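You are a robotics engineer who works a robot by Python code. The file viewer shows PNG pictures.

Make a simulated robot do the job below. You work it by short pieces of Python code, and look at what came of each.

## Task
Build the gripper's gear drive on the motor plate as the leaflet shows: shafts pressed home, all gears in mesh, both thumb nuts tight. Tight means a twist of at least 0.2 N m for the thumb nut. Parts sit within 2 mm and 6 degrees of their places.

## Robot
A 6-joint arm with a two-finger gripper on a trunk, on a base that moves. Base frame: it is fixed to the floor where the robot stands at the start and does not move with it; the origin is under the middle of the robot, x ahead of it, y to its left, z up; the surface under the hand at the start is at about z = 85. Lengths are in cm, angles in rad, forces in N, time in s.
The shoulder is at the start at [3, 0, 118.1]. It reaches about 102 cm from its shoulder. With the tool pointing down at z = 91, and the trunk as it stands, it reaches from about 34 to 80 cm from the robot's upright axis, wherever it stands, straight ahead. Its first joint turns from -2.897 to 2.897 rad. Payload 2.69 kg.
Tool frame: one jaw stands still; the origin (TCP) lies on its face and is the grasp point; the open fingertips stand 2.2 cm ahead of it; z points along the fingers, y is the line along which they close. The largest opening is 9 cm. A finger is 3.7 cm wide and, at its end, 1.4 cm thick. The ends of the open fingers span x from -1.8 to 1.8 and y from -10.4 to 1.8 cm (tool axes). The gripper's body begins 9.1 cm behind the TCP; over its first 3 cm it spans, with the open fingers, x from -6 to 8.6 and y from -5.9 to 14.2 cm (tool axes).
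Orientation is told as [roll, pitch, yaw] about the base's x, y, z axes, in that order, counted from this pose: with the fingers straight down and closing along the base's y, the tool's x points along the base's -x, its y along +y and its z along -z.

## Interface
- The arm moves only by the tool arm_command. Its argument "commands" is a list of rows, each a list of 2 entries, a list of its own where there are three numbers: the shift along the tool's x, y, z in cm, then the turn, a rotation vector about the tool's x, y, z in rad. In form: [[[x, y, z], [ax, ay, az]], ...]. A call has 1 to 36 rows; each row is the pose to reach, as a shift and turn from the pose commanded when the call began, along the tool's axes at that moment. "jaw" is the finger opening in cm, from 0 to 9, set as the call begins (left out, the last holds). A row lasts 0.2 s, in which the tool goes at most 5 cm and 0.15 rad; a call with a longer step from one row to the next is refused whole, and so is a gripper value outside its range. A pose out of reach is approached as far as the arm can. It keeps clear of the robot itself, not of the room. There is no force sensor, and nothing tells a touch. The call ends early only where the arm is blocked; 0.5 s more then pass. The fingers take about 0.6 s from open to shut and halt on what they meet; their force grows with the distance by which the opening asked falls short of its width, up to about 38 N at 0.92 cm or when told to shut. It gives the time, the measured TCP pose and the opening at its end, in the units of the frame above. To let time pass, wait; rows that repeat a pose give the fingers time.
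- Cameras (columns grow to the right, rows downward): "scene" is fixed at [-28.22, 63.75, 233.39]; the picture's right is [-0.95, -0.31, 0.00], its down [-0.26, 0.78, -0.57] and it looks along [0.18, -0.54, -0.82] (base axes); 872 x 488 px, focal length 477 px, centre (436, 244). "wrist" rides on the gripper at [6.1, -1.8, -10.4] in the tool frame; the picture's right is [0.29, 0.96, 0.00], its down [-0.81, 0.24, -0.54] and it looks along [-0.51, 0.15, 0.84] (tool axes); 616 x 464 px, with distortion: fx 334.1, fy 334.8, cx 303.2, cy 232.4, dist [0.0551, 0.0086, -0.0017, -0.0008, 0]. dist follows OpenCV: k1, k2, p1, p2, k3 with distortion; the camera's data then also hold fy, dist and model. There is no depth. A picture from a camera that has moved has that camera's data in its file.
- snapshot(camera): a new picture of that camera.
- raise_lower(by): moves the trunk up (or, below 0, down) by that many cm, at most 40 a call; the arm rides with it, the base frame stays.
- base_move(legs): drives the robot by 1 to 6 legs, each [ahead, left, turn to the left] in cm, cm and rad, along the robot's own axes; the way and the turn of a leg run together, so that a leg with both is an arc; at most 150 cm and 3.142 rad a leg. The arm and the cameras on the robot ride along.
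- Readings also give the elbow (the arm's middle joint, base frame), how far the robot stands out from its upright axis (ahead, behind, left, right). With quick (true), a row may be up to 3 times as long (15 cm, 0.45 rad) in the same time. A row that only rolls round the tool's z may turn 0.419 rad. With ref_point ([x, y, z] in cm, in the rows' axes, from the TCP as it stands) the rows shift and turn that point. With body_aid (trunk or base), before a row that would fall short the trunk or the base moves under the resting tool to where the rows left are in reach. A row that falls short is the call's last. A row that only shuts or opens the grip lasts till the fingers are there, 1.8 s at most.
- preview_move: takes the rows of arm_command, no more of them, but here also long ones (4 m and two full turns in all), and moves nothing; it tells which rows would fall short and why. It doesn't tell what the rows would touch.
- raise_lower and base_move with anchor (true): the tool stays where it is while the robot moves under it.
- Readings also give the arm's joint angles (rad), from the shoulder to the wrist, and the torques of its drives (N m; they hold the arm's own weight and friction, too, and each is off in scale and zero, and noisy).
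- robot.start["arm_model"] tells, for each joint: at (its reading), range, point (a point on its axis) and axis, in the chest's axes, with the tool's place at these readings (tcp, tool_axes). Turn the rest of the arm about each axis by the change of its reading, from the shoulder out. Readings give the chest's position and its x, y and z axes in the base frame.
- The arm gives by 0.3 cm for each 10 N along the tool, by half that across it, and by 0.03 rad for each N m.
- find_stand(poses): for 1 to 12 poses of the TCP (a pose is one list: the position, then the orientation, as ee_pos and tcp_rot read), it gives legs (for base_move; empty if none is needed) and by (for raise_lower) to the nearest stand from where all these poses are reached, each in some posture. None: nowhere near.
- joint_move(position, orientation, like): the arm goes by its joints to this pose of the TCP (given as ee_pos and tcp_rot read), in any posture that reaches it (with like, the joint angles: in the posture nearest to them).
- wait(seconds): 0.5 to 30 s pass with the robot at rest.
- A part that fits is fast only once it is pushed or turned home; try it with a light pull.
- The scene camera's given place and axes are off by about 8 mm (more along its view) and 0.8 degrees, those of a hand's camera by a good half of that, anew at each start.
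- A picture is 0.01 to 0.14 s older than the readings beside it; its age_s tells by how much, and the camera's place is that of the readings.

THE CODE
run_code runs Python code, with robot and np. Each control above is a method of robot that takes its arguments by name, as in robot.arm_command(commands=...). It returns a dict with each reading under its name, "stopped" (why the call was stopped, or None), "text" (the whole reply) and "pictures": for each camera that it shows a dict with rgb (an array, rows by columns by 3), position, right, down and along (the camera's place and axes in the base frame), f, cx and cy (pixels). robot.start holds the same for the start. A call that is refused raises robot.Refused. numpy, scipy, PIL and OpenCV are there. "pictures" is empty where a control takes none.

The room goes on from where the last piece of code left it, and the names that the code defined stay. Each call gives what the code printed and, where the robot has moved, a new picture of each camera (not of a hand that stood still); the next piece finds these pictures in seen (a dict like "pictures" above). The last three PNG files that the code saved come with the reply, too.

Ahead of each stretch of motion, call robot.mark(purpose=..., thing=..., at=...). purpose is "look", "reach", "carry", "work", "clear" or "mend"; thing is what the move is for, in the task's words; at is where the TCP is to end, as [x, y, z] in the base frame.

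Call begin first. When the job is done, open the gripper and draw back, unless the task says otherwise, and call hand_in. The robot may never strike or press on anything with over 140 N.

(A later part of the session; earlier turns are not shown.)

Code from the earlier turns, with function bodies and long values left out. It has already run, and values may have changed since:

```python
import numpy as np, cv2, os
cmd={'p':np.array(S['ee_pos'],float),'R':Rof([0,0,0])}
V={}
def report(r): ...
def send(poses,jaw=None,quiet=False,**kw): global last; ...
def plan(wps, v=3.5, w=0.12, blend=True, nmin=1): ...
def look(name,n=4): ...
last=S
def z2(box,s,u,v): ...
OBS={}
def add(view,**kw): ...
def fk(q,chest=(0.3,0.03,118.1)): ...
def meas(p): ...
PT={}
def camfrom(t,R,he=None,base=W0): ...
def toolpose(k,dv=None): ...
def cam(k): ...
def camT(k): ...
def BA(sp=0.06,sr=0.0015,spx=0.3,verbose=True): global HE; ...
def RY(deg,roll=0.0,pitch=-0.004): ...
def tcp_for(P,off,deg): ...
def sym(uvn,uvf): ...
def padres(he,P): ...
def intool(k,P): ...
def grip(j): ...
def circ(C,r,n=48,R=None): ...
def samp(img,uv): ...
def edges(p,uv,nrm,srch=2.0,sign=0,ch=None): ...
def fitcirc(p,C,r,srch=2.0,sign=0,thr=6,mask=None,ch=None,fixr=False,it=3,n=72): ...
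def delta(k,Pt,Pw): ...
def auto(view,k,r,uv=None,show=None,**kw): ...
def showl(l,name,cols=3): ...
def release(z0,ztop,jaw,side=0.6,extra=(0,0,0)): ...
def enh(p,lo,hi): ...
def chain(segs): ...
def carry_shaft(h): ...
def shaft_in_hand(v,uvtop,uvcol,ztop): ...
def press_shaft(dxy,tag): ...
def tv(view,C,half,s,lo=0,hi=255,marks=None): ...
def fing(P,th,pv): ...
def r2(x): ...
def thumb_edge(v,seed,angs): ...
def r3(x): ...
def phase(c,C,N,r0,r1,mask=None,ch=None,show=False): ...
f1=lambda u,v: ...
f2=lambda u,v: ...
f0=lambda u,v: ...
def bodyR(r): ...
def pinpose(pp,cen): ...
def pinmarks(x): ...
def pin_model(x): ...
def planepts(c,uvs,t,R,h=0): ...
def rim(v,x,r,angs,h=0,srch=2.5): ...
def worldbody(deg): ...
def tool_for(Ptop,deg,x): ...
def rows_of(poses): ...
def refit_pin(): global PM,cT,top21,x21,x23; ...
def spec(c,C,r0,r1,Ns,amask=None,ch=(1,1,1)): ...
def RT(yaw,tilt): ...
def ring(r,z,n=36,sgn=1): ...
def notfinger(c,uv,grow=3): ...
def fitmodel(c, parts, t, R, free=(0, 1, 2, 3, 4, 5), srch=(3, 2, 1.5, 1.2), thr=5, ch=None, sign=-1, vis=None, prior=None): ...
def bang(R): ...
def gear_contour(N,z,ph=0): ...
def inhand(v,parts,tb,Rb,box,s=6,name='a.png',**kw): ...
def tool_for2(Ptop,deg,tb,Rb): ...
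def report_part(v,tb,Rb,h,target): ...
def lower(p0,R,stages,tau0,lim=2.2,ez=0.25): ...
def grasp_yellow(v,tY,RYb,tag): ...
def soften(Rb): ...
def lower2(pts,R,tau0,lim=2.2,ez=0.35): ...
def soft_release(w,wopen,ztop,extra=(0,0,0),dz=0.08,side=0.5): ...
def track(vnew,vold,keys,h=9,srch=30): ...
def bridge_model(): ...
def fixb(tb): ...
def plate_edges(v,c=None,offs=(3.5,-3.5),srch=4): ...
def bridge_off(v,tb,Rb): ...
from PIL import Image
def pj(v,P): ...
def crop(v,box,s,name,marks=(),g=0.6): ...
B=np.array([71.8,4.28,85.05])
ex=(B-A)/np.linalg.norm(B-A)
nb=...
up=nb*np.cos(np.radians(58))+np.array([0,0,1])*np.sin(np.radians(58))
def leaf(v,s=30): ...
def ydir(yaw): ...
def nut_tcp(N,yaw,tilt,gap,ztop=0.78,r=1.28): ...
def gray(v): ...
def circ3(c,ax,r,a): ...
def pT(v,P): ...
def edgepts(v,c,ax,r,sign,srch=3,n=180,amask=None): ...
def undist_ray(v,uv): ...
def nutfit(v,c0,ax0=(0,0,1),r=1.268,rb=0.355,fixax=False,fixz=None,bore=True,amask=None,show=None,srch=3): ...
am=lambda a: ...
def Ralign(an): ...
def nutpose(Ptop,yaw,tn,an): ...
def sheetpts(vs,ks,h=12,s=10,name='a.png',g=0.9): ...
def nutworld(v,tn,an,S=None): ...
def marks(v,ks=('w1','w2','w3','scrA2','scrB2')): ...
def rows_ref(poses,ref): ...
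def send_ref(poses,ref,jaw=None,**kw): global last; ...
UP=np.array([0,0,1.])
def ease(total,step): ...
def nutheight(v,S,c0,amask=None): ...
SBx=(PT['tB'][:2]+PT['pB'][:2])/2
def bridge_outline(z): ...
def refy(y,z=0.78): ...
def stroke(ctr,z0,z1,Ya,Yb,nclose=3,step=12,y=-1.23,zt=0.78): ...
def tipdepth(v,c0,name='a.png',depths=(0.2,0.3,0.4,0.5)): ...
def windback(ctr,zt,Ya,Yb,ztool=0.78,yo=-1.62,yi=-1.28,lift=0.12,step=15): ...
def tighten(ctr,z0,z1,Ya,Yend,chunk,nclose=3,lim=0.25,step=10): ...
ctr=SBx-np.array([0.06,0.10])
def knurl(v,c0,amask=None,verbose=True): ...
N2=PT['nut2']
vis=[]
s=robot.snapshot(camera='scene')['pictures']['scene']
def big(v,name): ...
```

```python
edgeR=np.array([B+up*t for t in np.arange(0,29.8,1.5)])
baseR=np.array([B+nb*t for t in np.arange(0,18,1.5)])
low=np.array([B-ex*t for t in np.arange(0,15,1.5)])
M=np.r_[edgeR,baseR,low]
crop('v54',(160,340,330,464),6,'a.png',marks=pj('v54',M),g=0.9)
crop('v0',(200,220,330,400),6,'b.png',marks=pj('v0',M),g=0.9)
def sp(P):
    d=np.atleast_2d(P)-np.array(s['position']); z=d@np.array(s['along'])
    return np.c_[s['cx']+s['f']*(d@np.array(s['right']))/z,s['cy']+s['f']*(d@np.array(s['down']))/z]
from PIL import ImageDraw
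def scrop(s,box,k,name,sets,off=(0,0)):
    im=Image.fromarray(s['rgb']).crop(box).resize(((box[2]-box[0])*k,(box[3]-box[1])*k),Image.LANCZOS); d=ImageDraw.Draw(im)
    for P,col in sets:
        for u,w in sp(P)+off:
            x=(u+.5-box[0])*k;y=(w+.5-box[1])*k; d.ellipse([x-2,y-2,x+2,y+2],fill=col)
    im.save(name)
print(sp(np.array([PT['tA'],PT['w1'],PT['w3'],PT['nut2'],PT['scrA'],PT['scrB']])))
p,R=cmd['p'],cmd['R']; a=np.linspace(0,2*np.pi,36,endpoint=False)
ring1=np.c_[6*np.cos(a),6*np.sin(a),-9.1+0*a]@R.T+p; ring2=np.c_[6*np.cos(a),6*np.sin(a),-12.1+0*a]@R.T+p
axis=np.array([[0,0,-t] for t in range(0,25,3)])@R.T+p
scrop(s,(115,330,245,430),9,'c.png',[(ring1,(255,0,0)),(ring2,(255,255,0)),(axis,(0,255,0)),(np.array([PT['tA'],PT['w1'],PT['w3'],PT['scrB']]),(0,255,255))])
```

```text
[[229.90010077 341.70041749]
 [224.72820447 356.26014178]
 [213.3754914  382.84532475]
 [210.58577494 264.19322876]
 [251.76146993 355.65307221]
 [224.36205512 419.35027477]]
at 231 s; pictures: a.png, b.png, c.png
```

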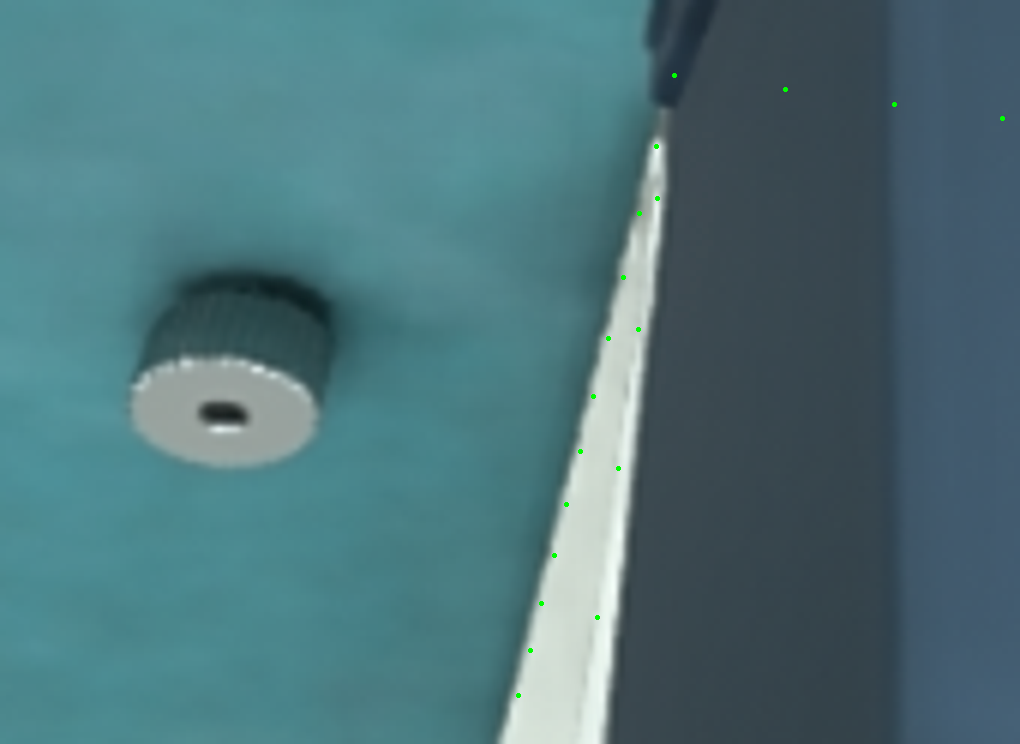

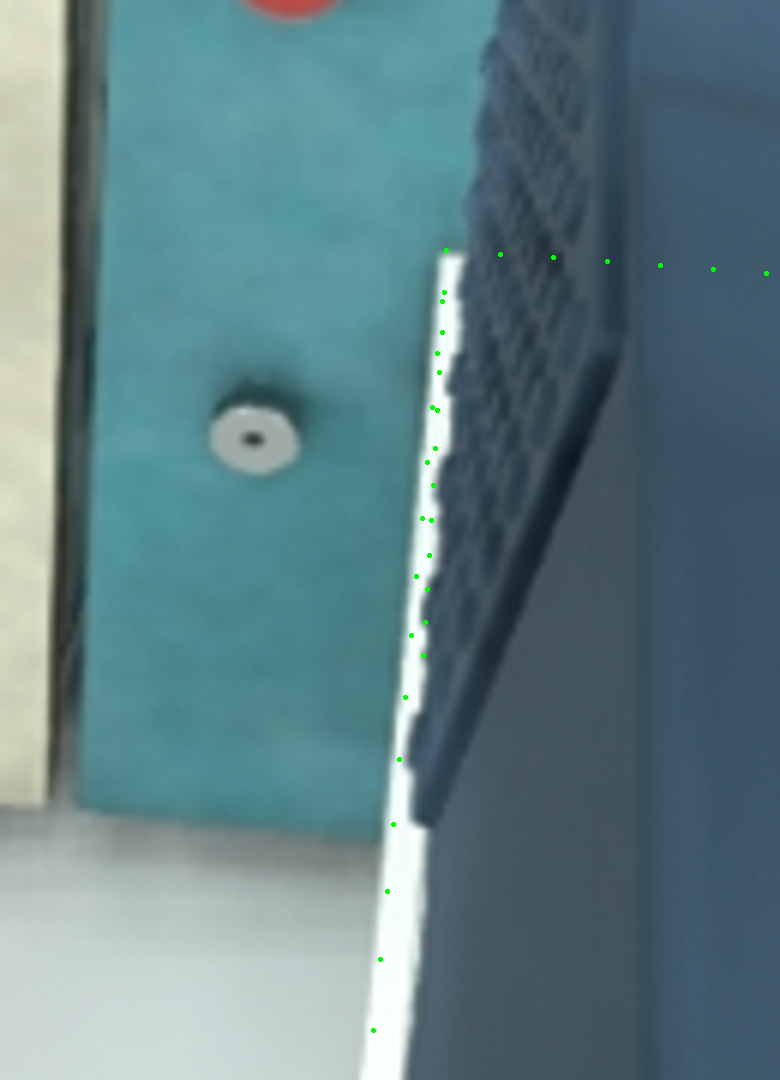

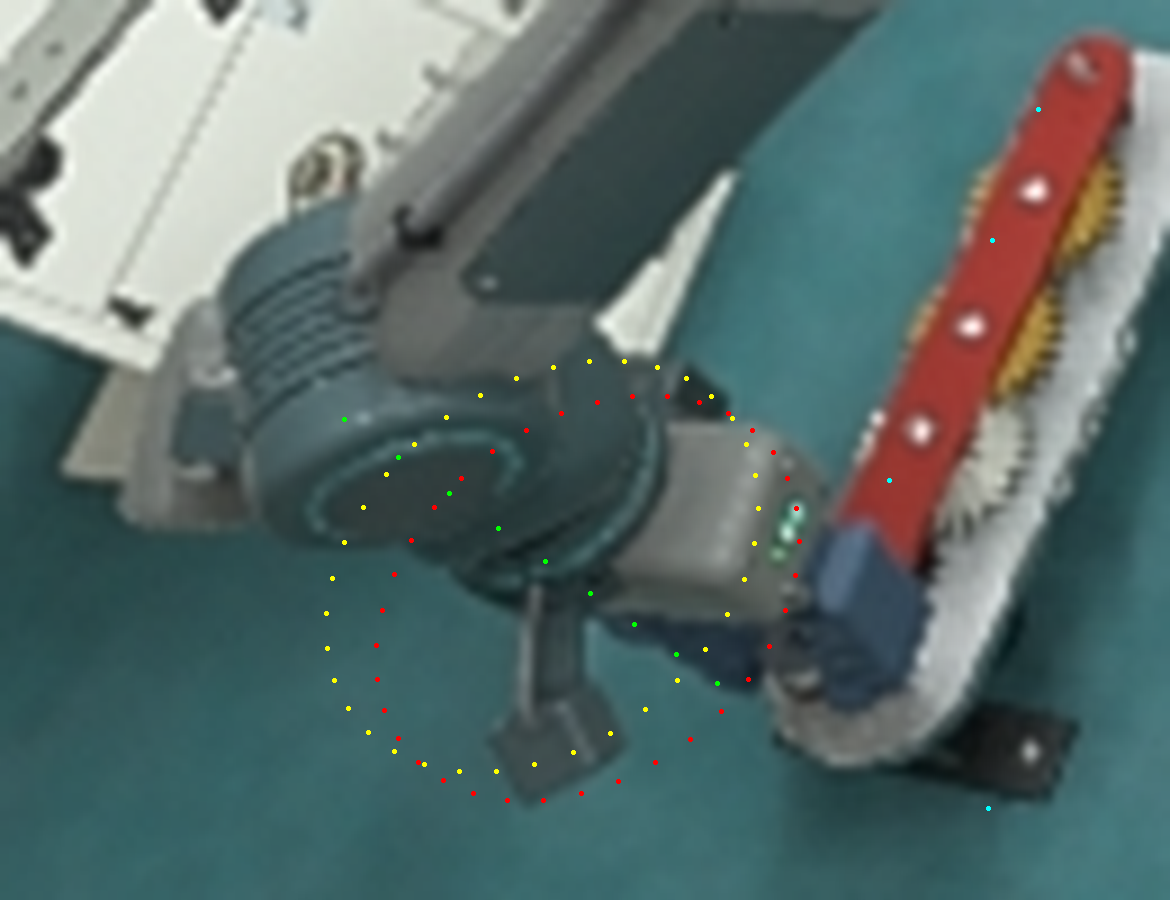

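```python
ims=[robot.snapshot(camera='scene')['pictures']['scene']['rgb'].astype(float) for _ in range(6)]
s2=dict(s); s2['rgb']=np.mean(ims,0).astype(np.uint8)
off=np.array([4.7,-5.9])
def T(P): return np.atleast_2d(P)@R.T+p
def rect(x0,x1,y0,y1,z,st=0.75):
    xs=np.arange(x0,x1+.01,st); ys=np.arange(y0,y1+.01,st)
    return np.array([[x,y,z] for x in xs for y in(y0,y1)]+[[x,y,z] for y in ys for x in(x0,x1)])
scrop(s2,(115,345,235,425),11,'a.png',[(T(rect(-6,8.6,-5.9,14.2,-9.1)),(255,0,0)),(T(rect(-6,8.6,-5.9,14.2,-12.1)),(255,255,0)),(axis,(0,255,0)),(T([[6.1,-1.8,-10.4]]),(255,0,255)),(np.array([PT['w1'],PT['w3'],PT['scrB']]),(0,255,255))],off)
im=Image.fromarray(s2['rgb']).crop((115,345,235,425)).resize((1320,880),Image.LANCZOS)
Image.fromarray((255*(np.asarray(im)/255.)**0.6).astype(np.uint8)).save('b.png')
```

```text
at 231 s; pictures: a.png, b.png
```

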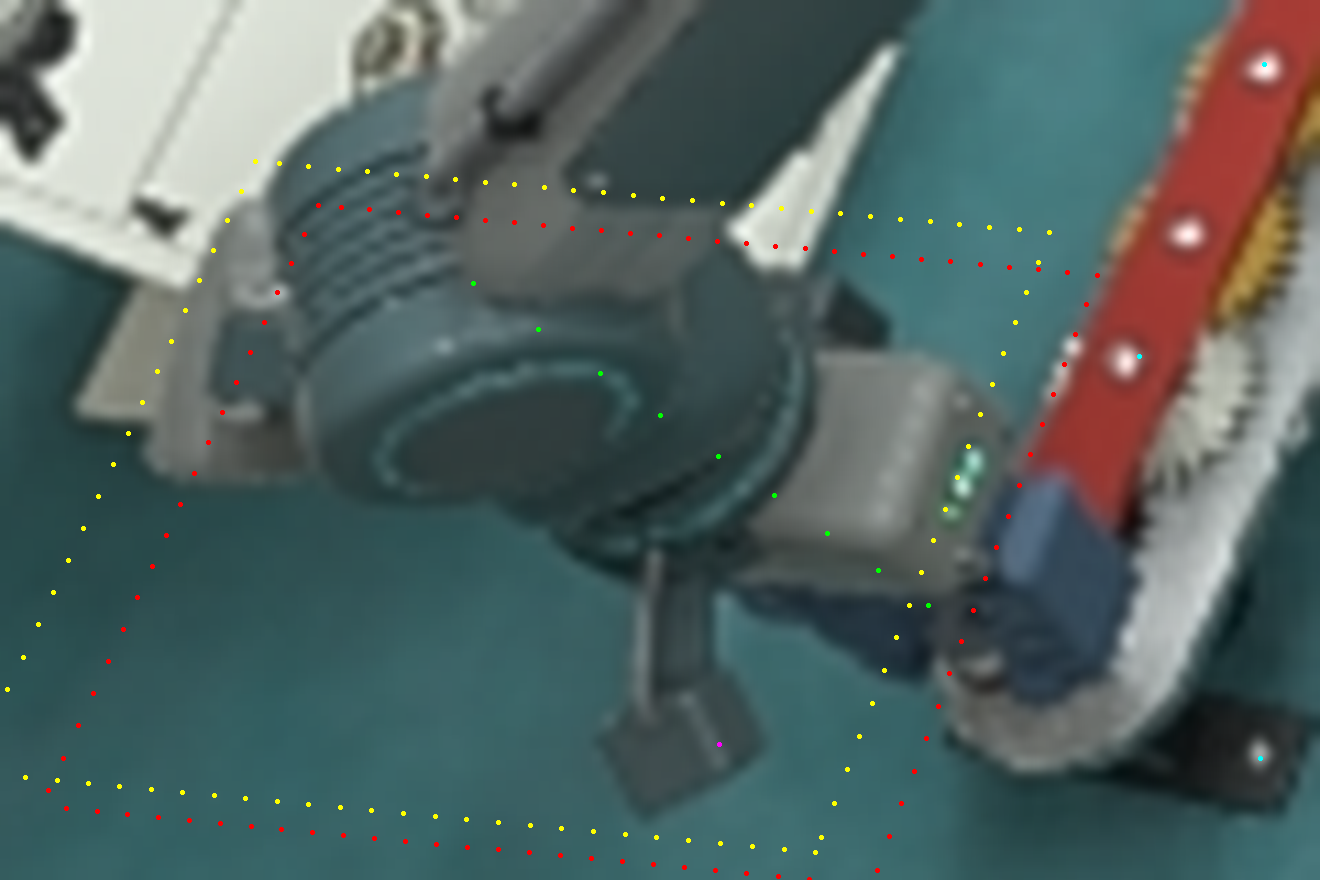

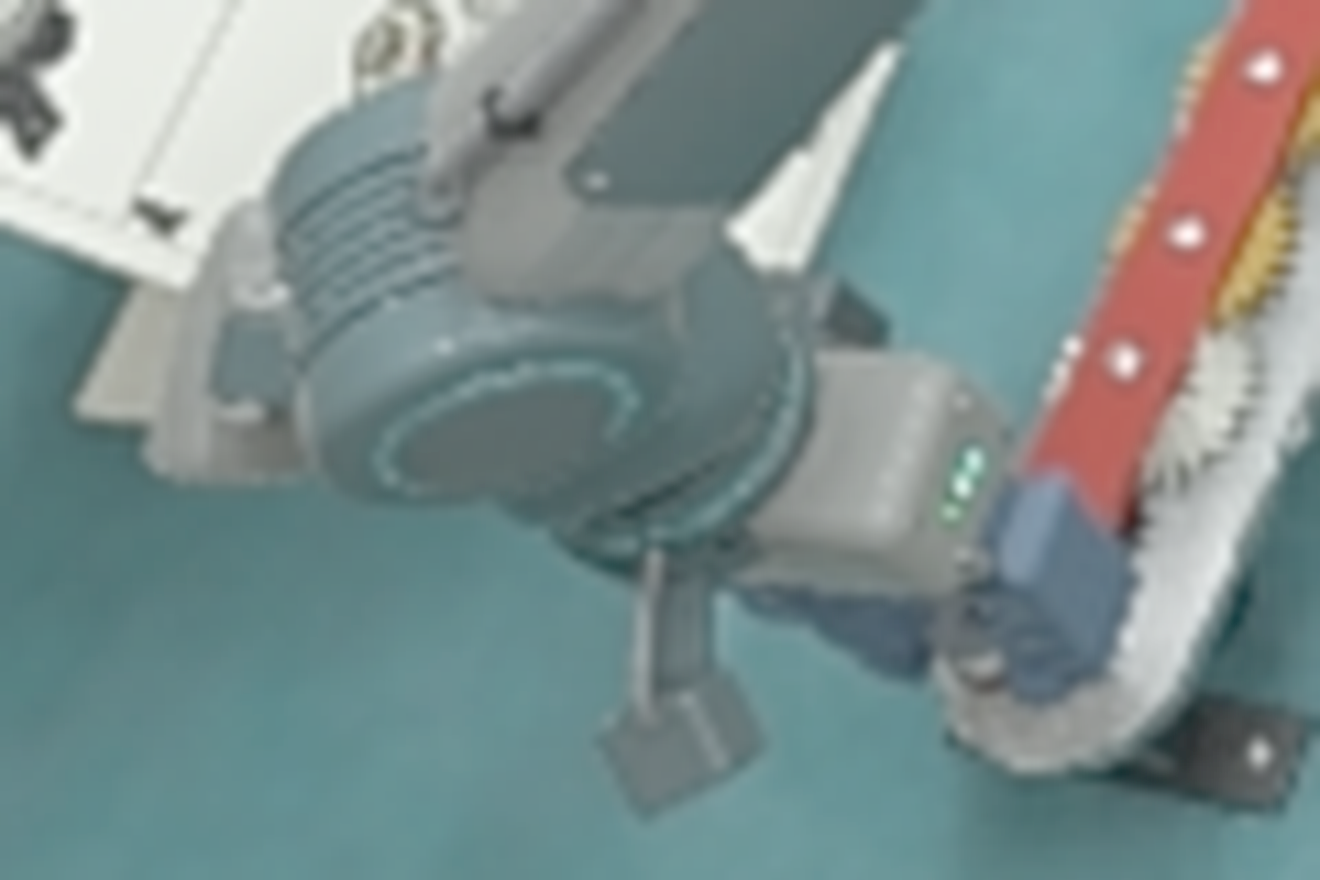

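```python
p,R=cmd['p'].copy(),cmd['R'].copy()
ps=p+R@np.array([0,0.4,0])
poses=[(p,R),(p,R),(ps+[0,0,0.15],R),(ps+[0,-0.05,1.2],R),(ps+[0.2,-0.4,2.6],RY(-75,0,0)),(ps+[0.5,-1.0,3.6],RY(-71,0,0))]
robot.mark(purpose='clear',thing='thumb nut',at=[float(x) for x in poses[-1][0]])
send(poses,jaw=3.6)
look('v81'); big('v81','a.png')
# hand model (tool frame)
def box(x0,x1,y0,y1,z0,z1,st=0.7):
    g=[np.linspace(a,b,max(2,int((b-a)/st)+1)) for a,b in((x0,x1),(y0,y1),(z0,z1))]
    return np.array(np.meshgrid(*g)).reshape(3,-1).T
HAND={'static':box(-1.9,1.9,0,3,-9,2.2),'thumb':box(-2.2,2.2,-6.2,-3.5,-9,2.2),'body':box(-3,3,-5.9,5,-16,-9.1),'blob':box(-4,4,5,15,-20,-9.1),'dark':box(-6,-3,-1.2,2.2,-14,-9.1),'camera':box(3,8.6,-4,1,-14,-9.1),'wrist':box(-4.2,4.2,-4.2,4.2,-28,-16)}
def leafdist(P):
    d=P-B; l=-(d@ex)+0.15; b=d@nb; h=d[:,2]
    n=-b*np.sin(np.radians(58))+h*np.cos(np.radians(58))
    out=np.c_[np.maximum(-l,l-42.3),np.maximum(n,0)*0+np.maximum(n,np.maximum(b-16,h-25.3))]
    return np.where((out>0).any(1),np.linalg.norm(np.maximum(out,0),axis=1),out.max(1))
def clear(poses):
    return {k:round(min(leafdist(H@R.T+p).min() for p,R in poses),2) for k,H in HAND.items()}
Y2=110
pg,Rg=nut_tcp(PT['nut2'],Y2,0,0.3,ztop=0.76,r=1.3)
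wps=[(np.array([55.5,27.0,101.5]),RY(-5,0,0)),(np.array([63.5,8.0,99.5]),RY(62,0,0)),(np.array([72.5,-1.2,94.5]),RY(100,0,0)),(pg+[0,0,2.8],Rg)]
pl=plan(wps,v=3.0,w=0.135)
print(len(pl),pg,clear(pl),clear([(pg,Rg)]))
def ray_scene(uv,z):
    d=np.array(s['along'])+(uv[0]-off[0]-s['cx'])/s['f']*np.array(s['right'])+(uv[1]-off[1]-s['cy'])/s['f']*np.array(s['down']); o=np.array(s['position']); return o+d*(z-o[2])/d[2]
print(ray_scene((216,260),86.5),ray_scene((239,233),85),ray_scene((258,236),85))
print(robot.preview_move(commands=rows_ref(pl+[(pg,Rg)],[0,0,0]))['text'][:300])
```

```text
t 232.6 ee [50.12, 46.34, 100.46] rot [0.001, -0.005, -1.242] w 3.56 | cmd [ 49.99  46.37 100.31] err [ 0.13 -0.03  0.15] [-0.0044 -0.0026 -0.0028] stopped None
   q [-0.78, 0.831, 0.0, 1.346, -0.003, 0.962, 2.025] tau [-0.88, -28.96, 0.08, -8.44, -0.16, 0.02, 0.06] chest [0.28, 0.32, 118.23]
v81 cam in tool [  6.26  -1.87 -10.18]
26 [ 7.74957913e+01 -3.22522712e-02  8.72901065e+01] {'static': np.float64(3.34), 'thumb': np.float64(2.07), 'body': np.float64(1.39), 'blob': np.float64(8.43), 'dark': np.float64(3.1), 'camera': np.float64(7.6), 'wrist': np.float64(4.17)} {'static': np.float64(3.34), 'thumb': np.float64(2.14), 'body': np.float64(1.39), 'blob': np.float64(6.99), 'dark': np.float64(1.66), 'camera': np.float64(7.6), 'wrist': np.float64(2.7)}
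[78.32719692  1.03283753 86.5       ] [ 77.97357122 -12.90642003  85.        ] [ 70.34362597 -13.92694932  85.        ]
every row is in reach
at 233 s; pictures: scene, wrist, a.png
```

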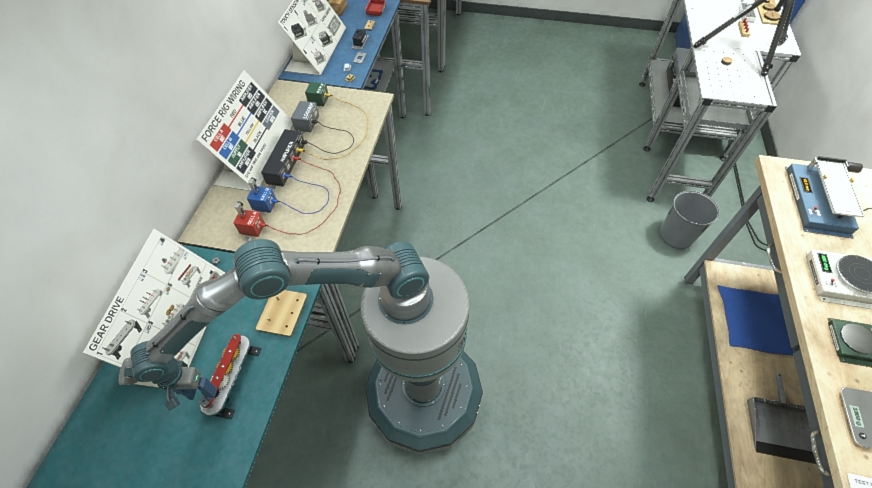

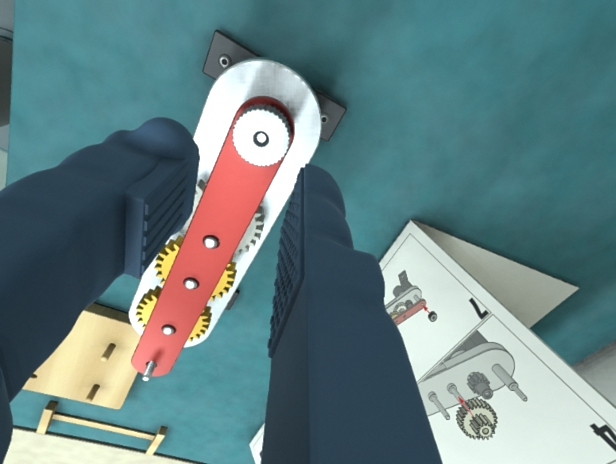

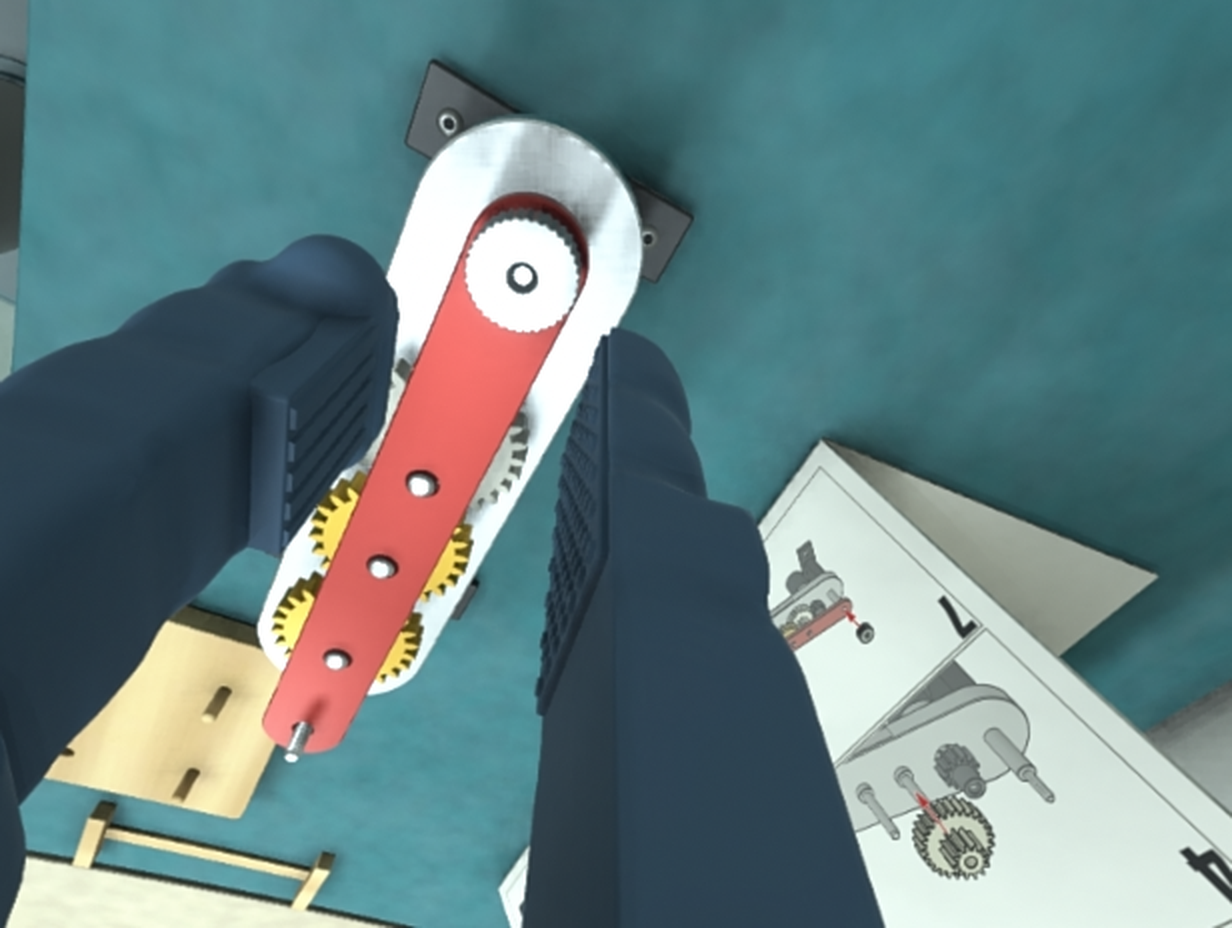

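```python
print(knurl('v81',intool('v81',np.r_[SBx,95.9])))
robot.mark(purpose='reach',thing='thumb nut',at=[float(x) for x in pg])
send(pl)
look('v82'); big('v82','a.png')
print(auto('v82','nut2',0.35,sign=1,srch=4))
BA(verbose=False); print(PT['nut2'],intool('v82',PT['nut2']),toolpose('v82')[0])
c2,a2=nutfit('v82',intool('v82',PT['nut2']),UP,show='b.png')
nutfit('v82',intool('v82',PT['nut2']),UP,fixax=True)
nutfit('v62',intool('v62',PT['nut1']),(0,-0.055,1),fixax=True); print(intool('v62',PT['nut1']))
```

```text
v81 nut c [ 1.216 -1.726  4.681] tilt deg [-0. -0.] rb 0.357 n 180 sd [0.006 0.002 0.016] [0. 0.]
v81 best n 36 amp 0.017 phase in tool 1.14 yaw -71.16 world phase 7.70
(np.float64(1.1351485962647645), np.float64(-71.16135815524825))
t 239.0 ee [77.61, -0.09, 90.15] rot [-0.001, -0.002, 1.917] w 3.56 | cmd [ 7.750e+01 -3.000e-02  9.009e+01] err [ 0.11 -0.06  0.06] [ 0.0022 -0.0003 -0.0029] stopped None
   q [0.0, 1.208, 0.0, 0.864, 0.002, 1.066, -1.92] tau [-1.4, -33.84, 0.12, -8.06, -0.09, 0.05, 0.04] chest [0.57, -0.1, 118.02]
v82 cam in tool [  5.98  -1.82 -10.41]
v82 nut2 r 0.35 n 72 sd 0.007 uv [258.3 173.4] off [-0.01 -0.05  0.  ]
(array([78.95341113,  0.4554195 , 86.53010651]), np.float64(0.34988778031527445))
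cost 168.5 HE [ 0.2125  0.5411 -0.083  -0.0033 -0.007  -0.0026] sd [0.021  0.0202 0.1259 0.0007 0.0007 0.0008]
[78.95574005  0.48571533 86.52165637] [ 0.0087188  -1.44711148  3.64555116] [ 7.75940637e+01 -8.69680949e-03  9.01666042e+01]
v82 nut c [-0.064 -1.448  3.818] tilt deg [-0.54 -0.12] rb 0.354 n 180 sd [0.009 0.002 0.022] [0.32 0.33]
v82 nut c [-0.051 -1.447  3.788] tilt deg [-0. -0.] rb 0.354 n 180 sd [0.006 0.001 0.013] [0. 0.]
v62 nut c [ 0.086 -1.516  3.523] tilt deg [-0.   -3.15] rb 0.364 n 180 sd [0.008 0.002 0.017] [0. 0.]
[ 0.08232066 -1.51024731  3.49001422]
at 239 s; pictures: scene, wrist, a.png, b.png
```

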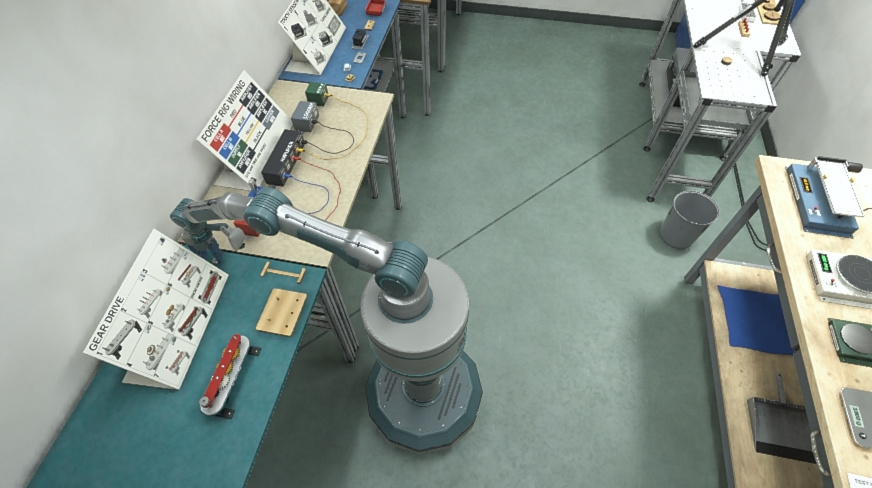

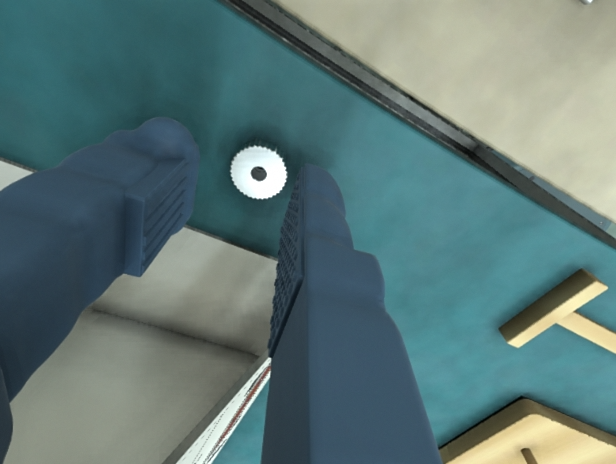

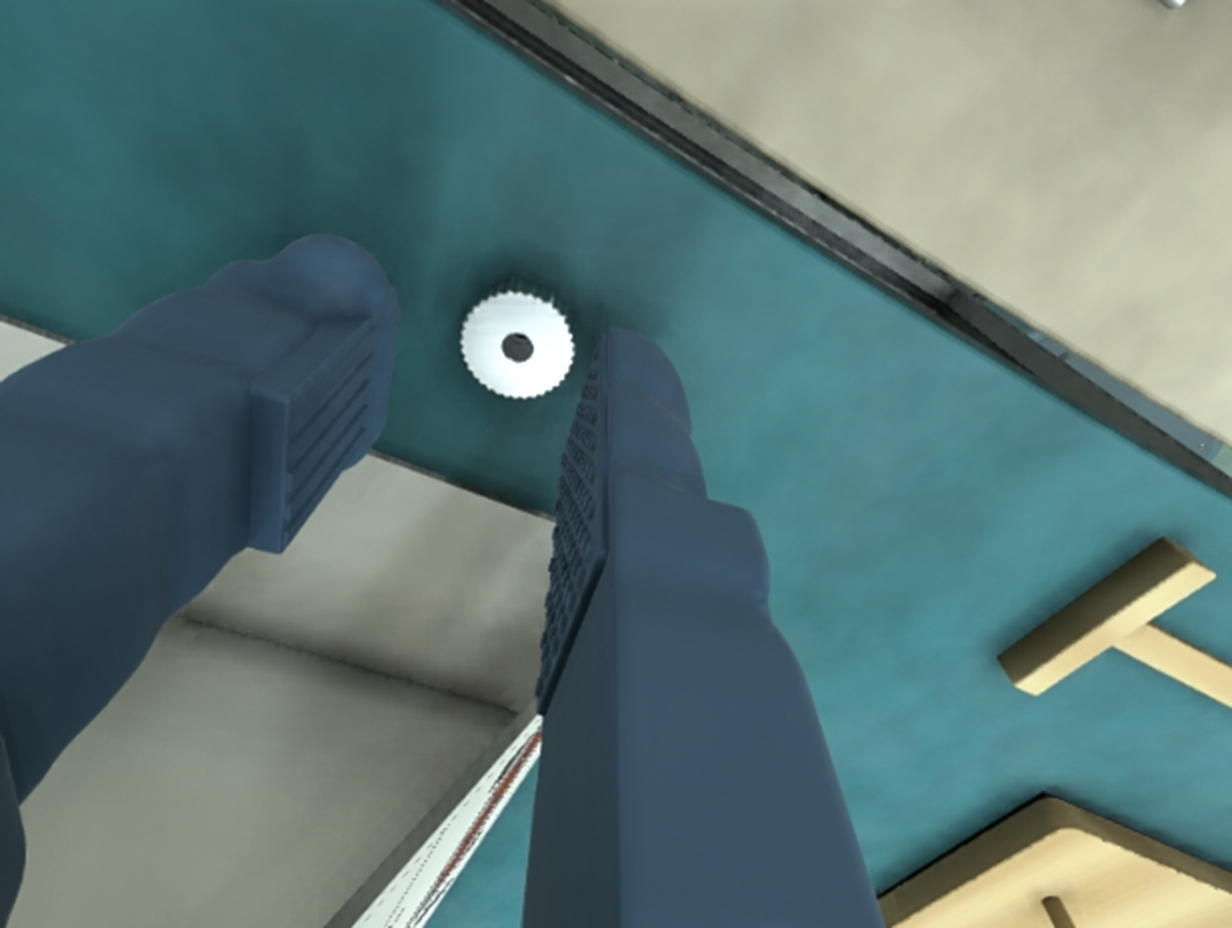

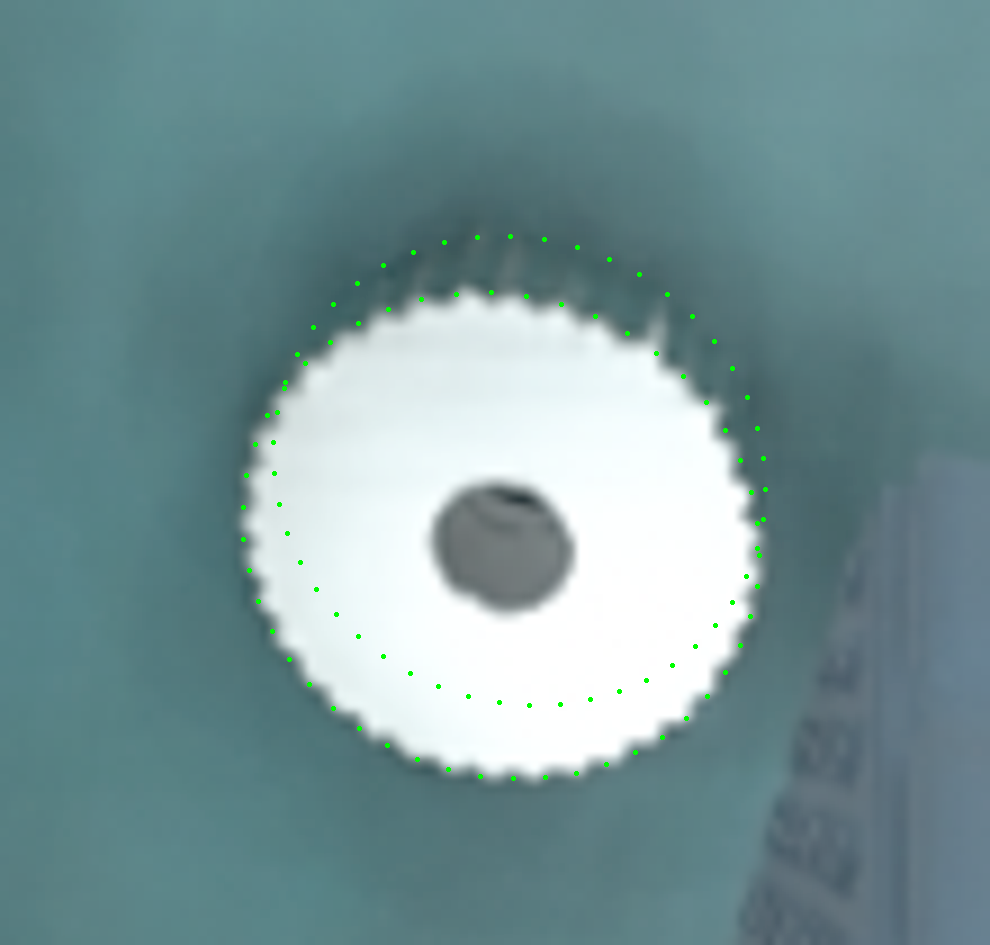

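```python
p,R=cmd['p'].copy(),cmd['R'].copy()
yt=R@np.array([0,1.,0])
poses=[(p+[0,0,-d]-yt*e,R) for d,e in ((0.8,0),(1.7,0),(2.4,0.03),(2.8,0.09),(2.86,0.16))]
send(poses)
look('v83'); 
c2,a2=nutfit('v83',[0,-1.3,0.9],UP,fixax=True,show='b.png'); print(intool('v83',PT['nut2']))
big('v83','a.png')
```

```text
t 240.2 ee [77.62, 0.06, 87.29] rot [0.001, -0.002, 1.917] w 3.56 | cmd [7.765e+01 2.000e-02 8.723e+01] err [-0.03  0.04  0.06] [ 0.0015  0.0016 -0.0029] stopped None
   q [0.0, 1.257, 0.0, 0.84, 0.002, 1.042, -1.92] tau [-0.71, -33.66, -0.02, -8.35, -0.07, 0.18, -0.04] chest [0.58, -0.1, 118.02]
v83 cam in tool [  6.11  -1.99 -10.38]
v83 nut c [ 0.027 -1.338  0.896] tilt deg [-0. -0.] rb 0.359 n 180 sd [0.008 0.002 0.014] [0. 0.]
[ 0.04814299 -1.31501663  0.75811518]
at 240 s; pictures: scene, wrist, b.png, a.png
```

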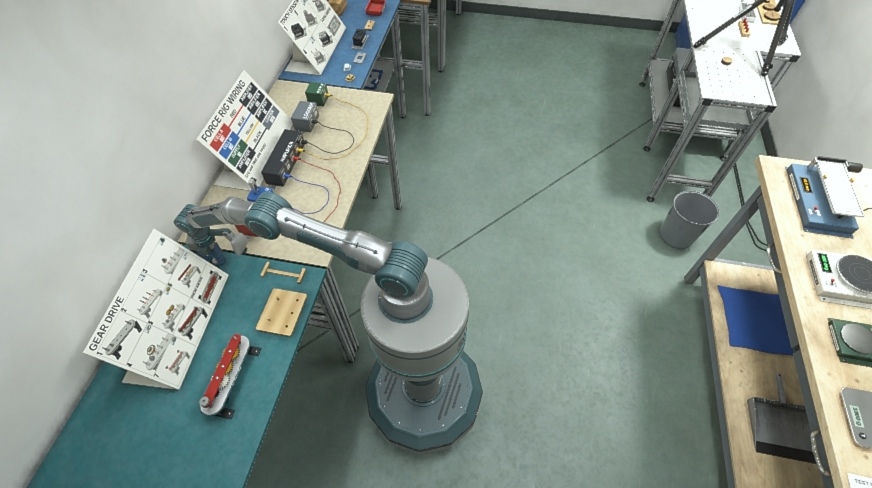

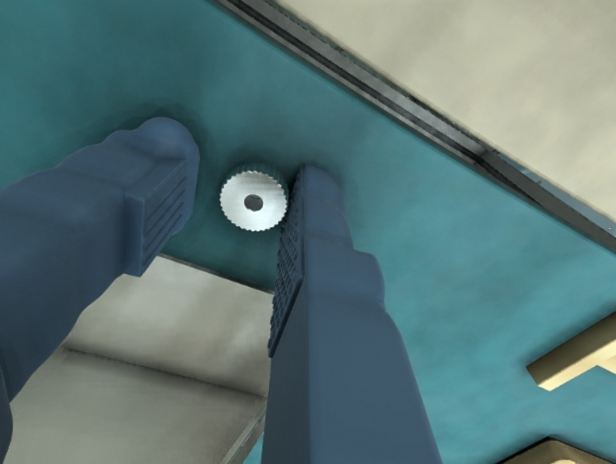

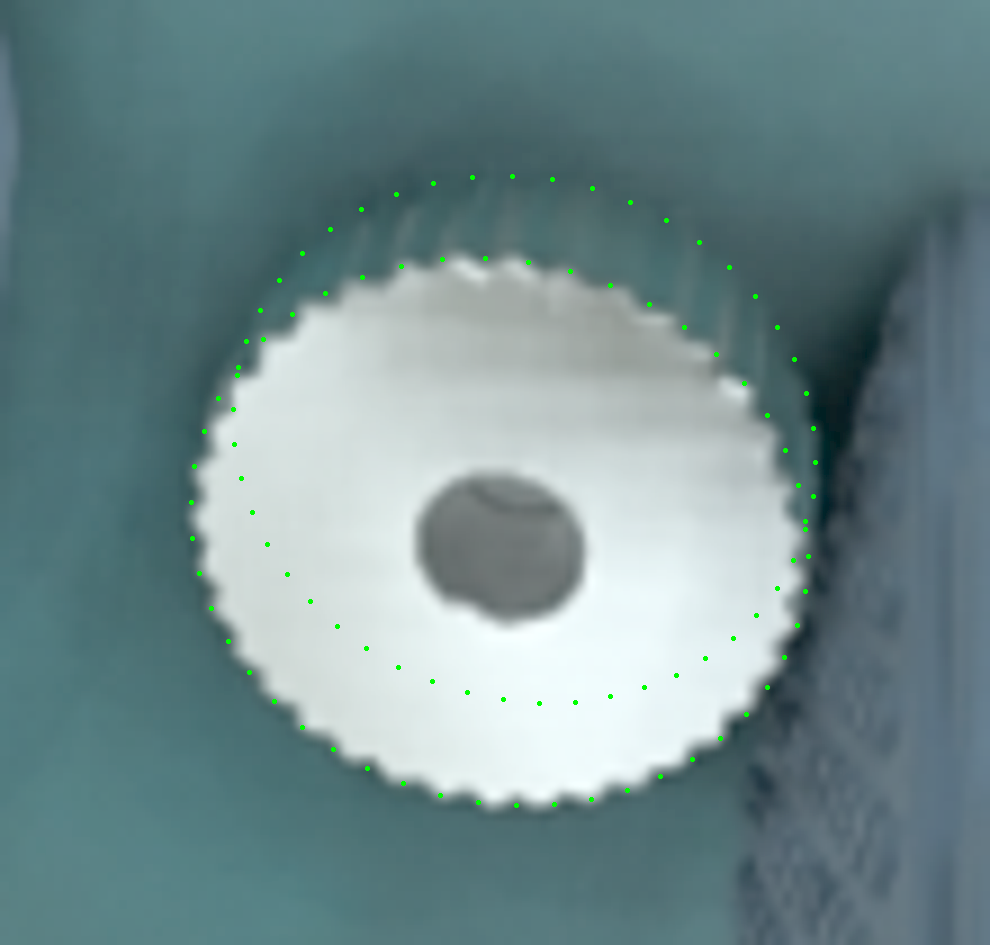

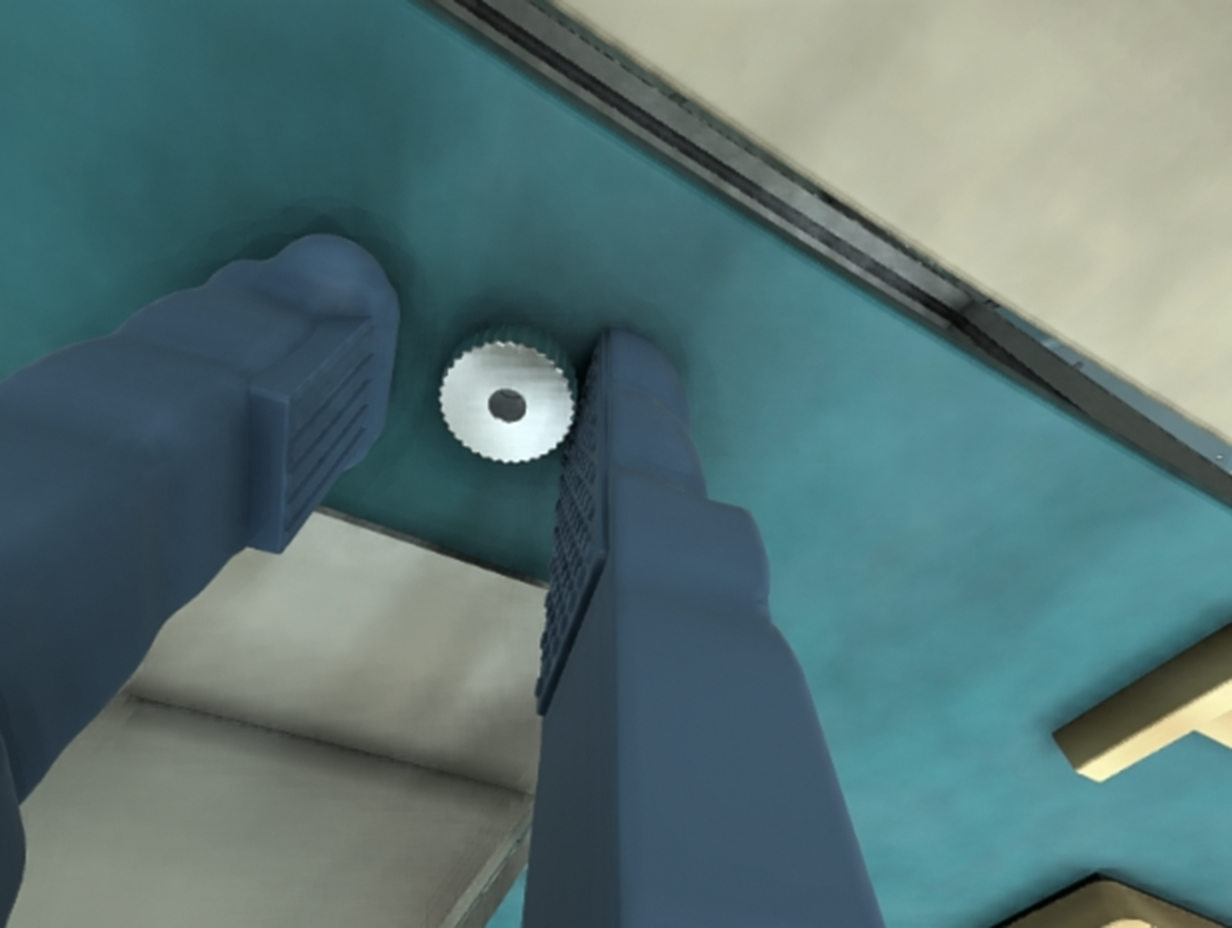

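```python
p=cmd['p']-yt*0.08+np.array([0,0,-0.04])
send([(p,R)])
grip(0)
look('v84'); 
c2,a2=nutfit('v84',[0,-1.23,0.9],UP,show='b.png'); print(last['gripper_width'],last['joint torques'])
```

```text
t 240.7 ee [77.92, 0.09, 87.17] rot [-0.001, -0.002, 1.917] w 3.56 | cmd [7.772e+01 5.000e-02 8.719e+01] err [ 0.2   0.04 -0.02] [ 0.0022 -0.0003 -0.0029] stopped None
   q [0.0, 1.264, 0.0, 0.826, 0.002, 1.049, -1.92] tau [-1.11, -33.96, 0.1, -8.14, -0.11, -0.01, 0.03] chest [0.58, -0.1, 118.02]
t 241.5 ee [77.8, 0.03, 87.64] rot [-0.004, -0.001, 1.918] w 2.29 | cmd [7.772e+01 5.000e-02 8.719e+01] err [ 0.08 -0.02  0.45] [ 0.0023 -0.0034 -0.0019] stopped None
   q [0.0, 1.26, 0.0, 0.826, 0.003, 1.049, -1.922] tau [-1.09, -28.11, 0.0, -5.62, -0.14, 0.65, 0.06] chest [0.43, 0.13, 118.1]
v84 cam in tool [  6.12  -1.93 -10.36]
v84 nut c [-0.214 -1.229  1.532] tilt deg [-3.15  3.01] rb 0.361 n 160 sd [0.019 0.003 0.037] [0.54 0.46]
2.29 [-1.09, -28.11, 0.0, -5.62, -0.14, 0.65, 0.06]
at 242 s; pictures: scene, wrist, b.png
```

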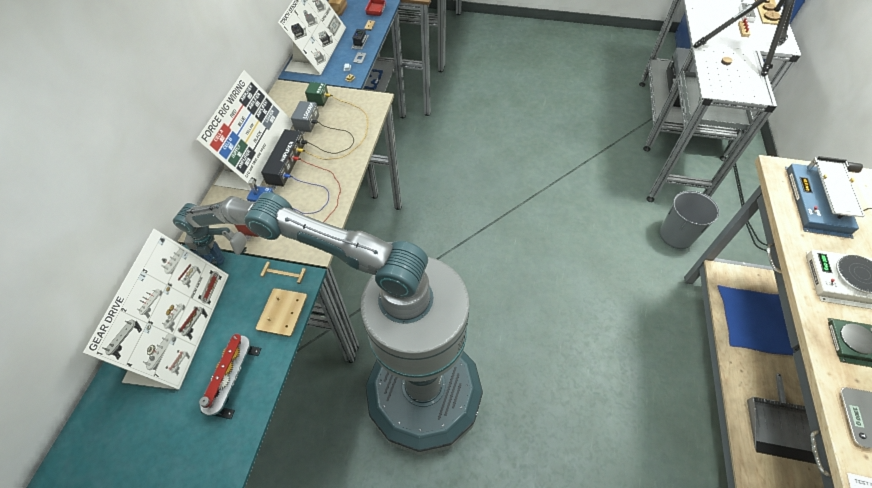

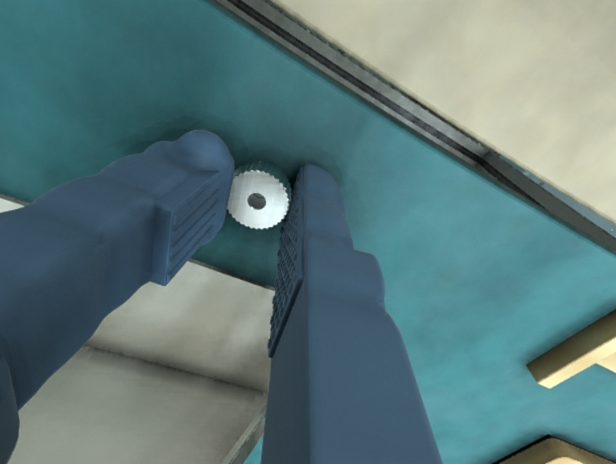

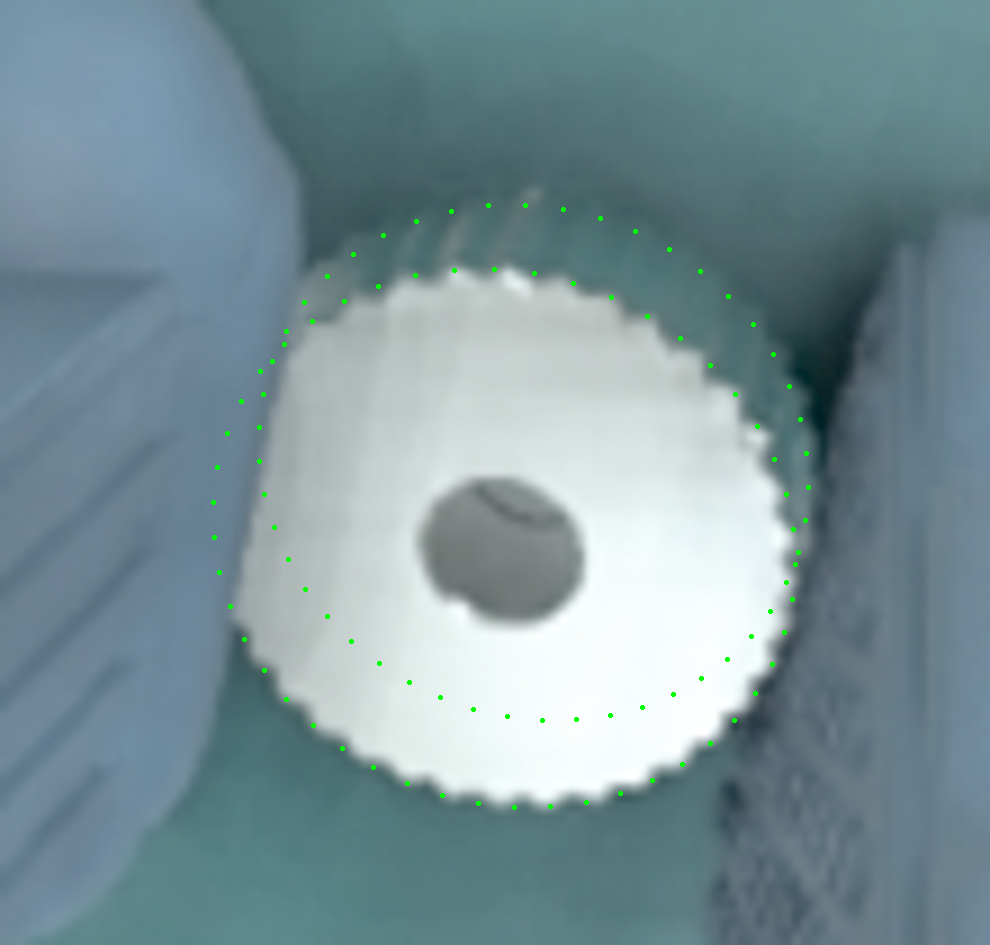

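```python
robot.mark(purpose='mend',thing='thumb nut',at=[float(x) for x in cmd['p']])
p=cmd['p']+np.array([0,0,0.08])
send([(p,R)]*3,jaw=2.85)
look('v85'); 
c2,a2=nutfit('v85',[0,-1.28,0.95],UP,show='b.png'); nutfit('v85',[0,-1.28,0.95],UP,fixax=True)
print(clear([nut_tcp(PT['nut2'],Y2,4,0.0,ztop=0.8,r=1.3)]))
```

```text
t 242.5 ee [77.77, -0.03, 87.34] rot [0.003, -0.002, 1.919] w 2.86 | cmd [7.772e+01 5.000e-02 8.727e+01] err [ 0.05 -0.08  0.07] [ 0.0009  0.0035 -0.0009] stopped None
   q [0.0, 1.264, 0.0, 0.824, 0.002, 1.052, -1.918] tau [-1.12, -33.46, 0.04, -8.49, -0.13, 0.15, 0.03] chest [0.62, -0.1, 118.12]
v85 cam in tool [  5.99  -1.95 -10.44]
v85 nut c [-0.077 -1.337  1.037] tilt deg [-1.93 -0.28] rb 0.359 n 180 sd [0.013 0.002 0.025] [0.38 0.37]
v85 nut c [-0.017 -1.338  0.922] tilt deg [-0. -0.] rb 0.359 n 180 sd [0.009 0.002 0.016] [0. 0.]
{'static': np.float64(3.24), 'thumb': np.float64(2.01), 'body': np.float64(1.19), 'blob': np.float64(6.34), 'dark': np.float64(0.79), 'camera': np.float64(7.42), 'wrist': np.float64(1.31)}
at 243 s; pictures: scene, wrist, b.png
```

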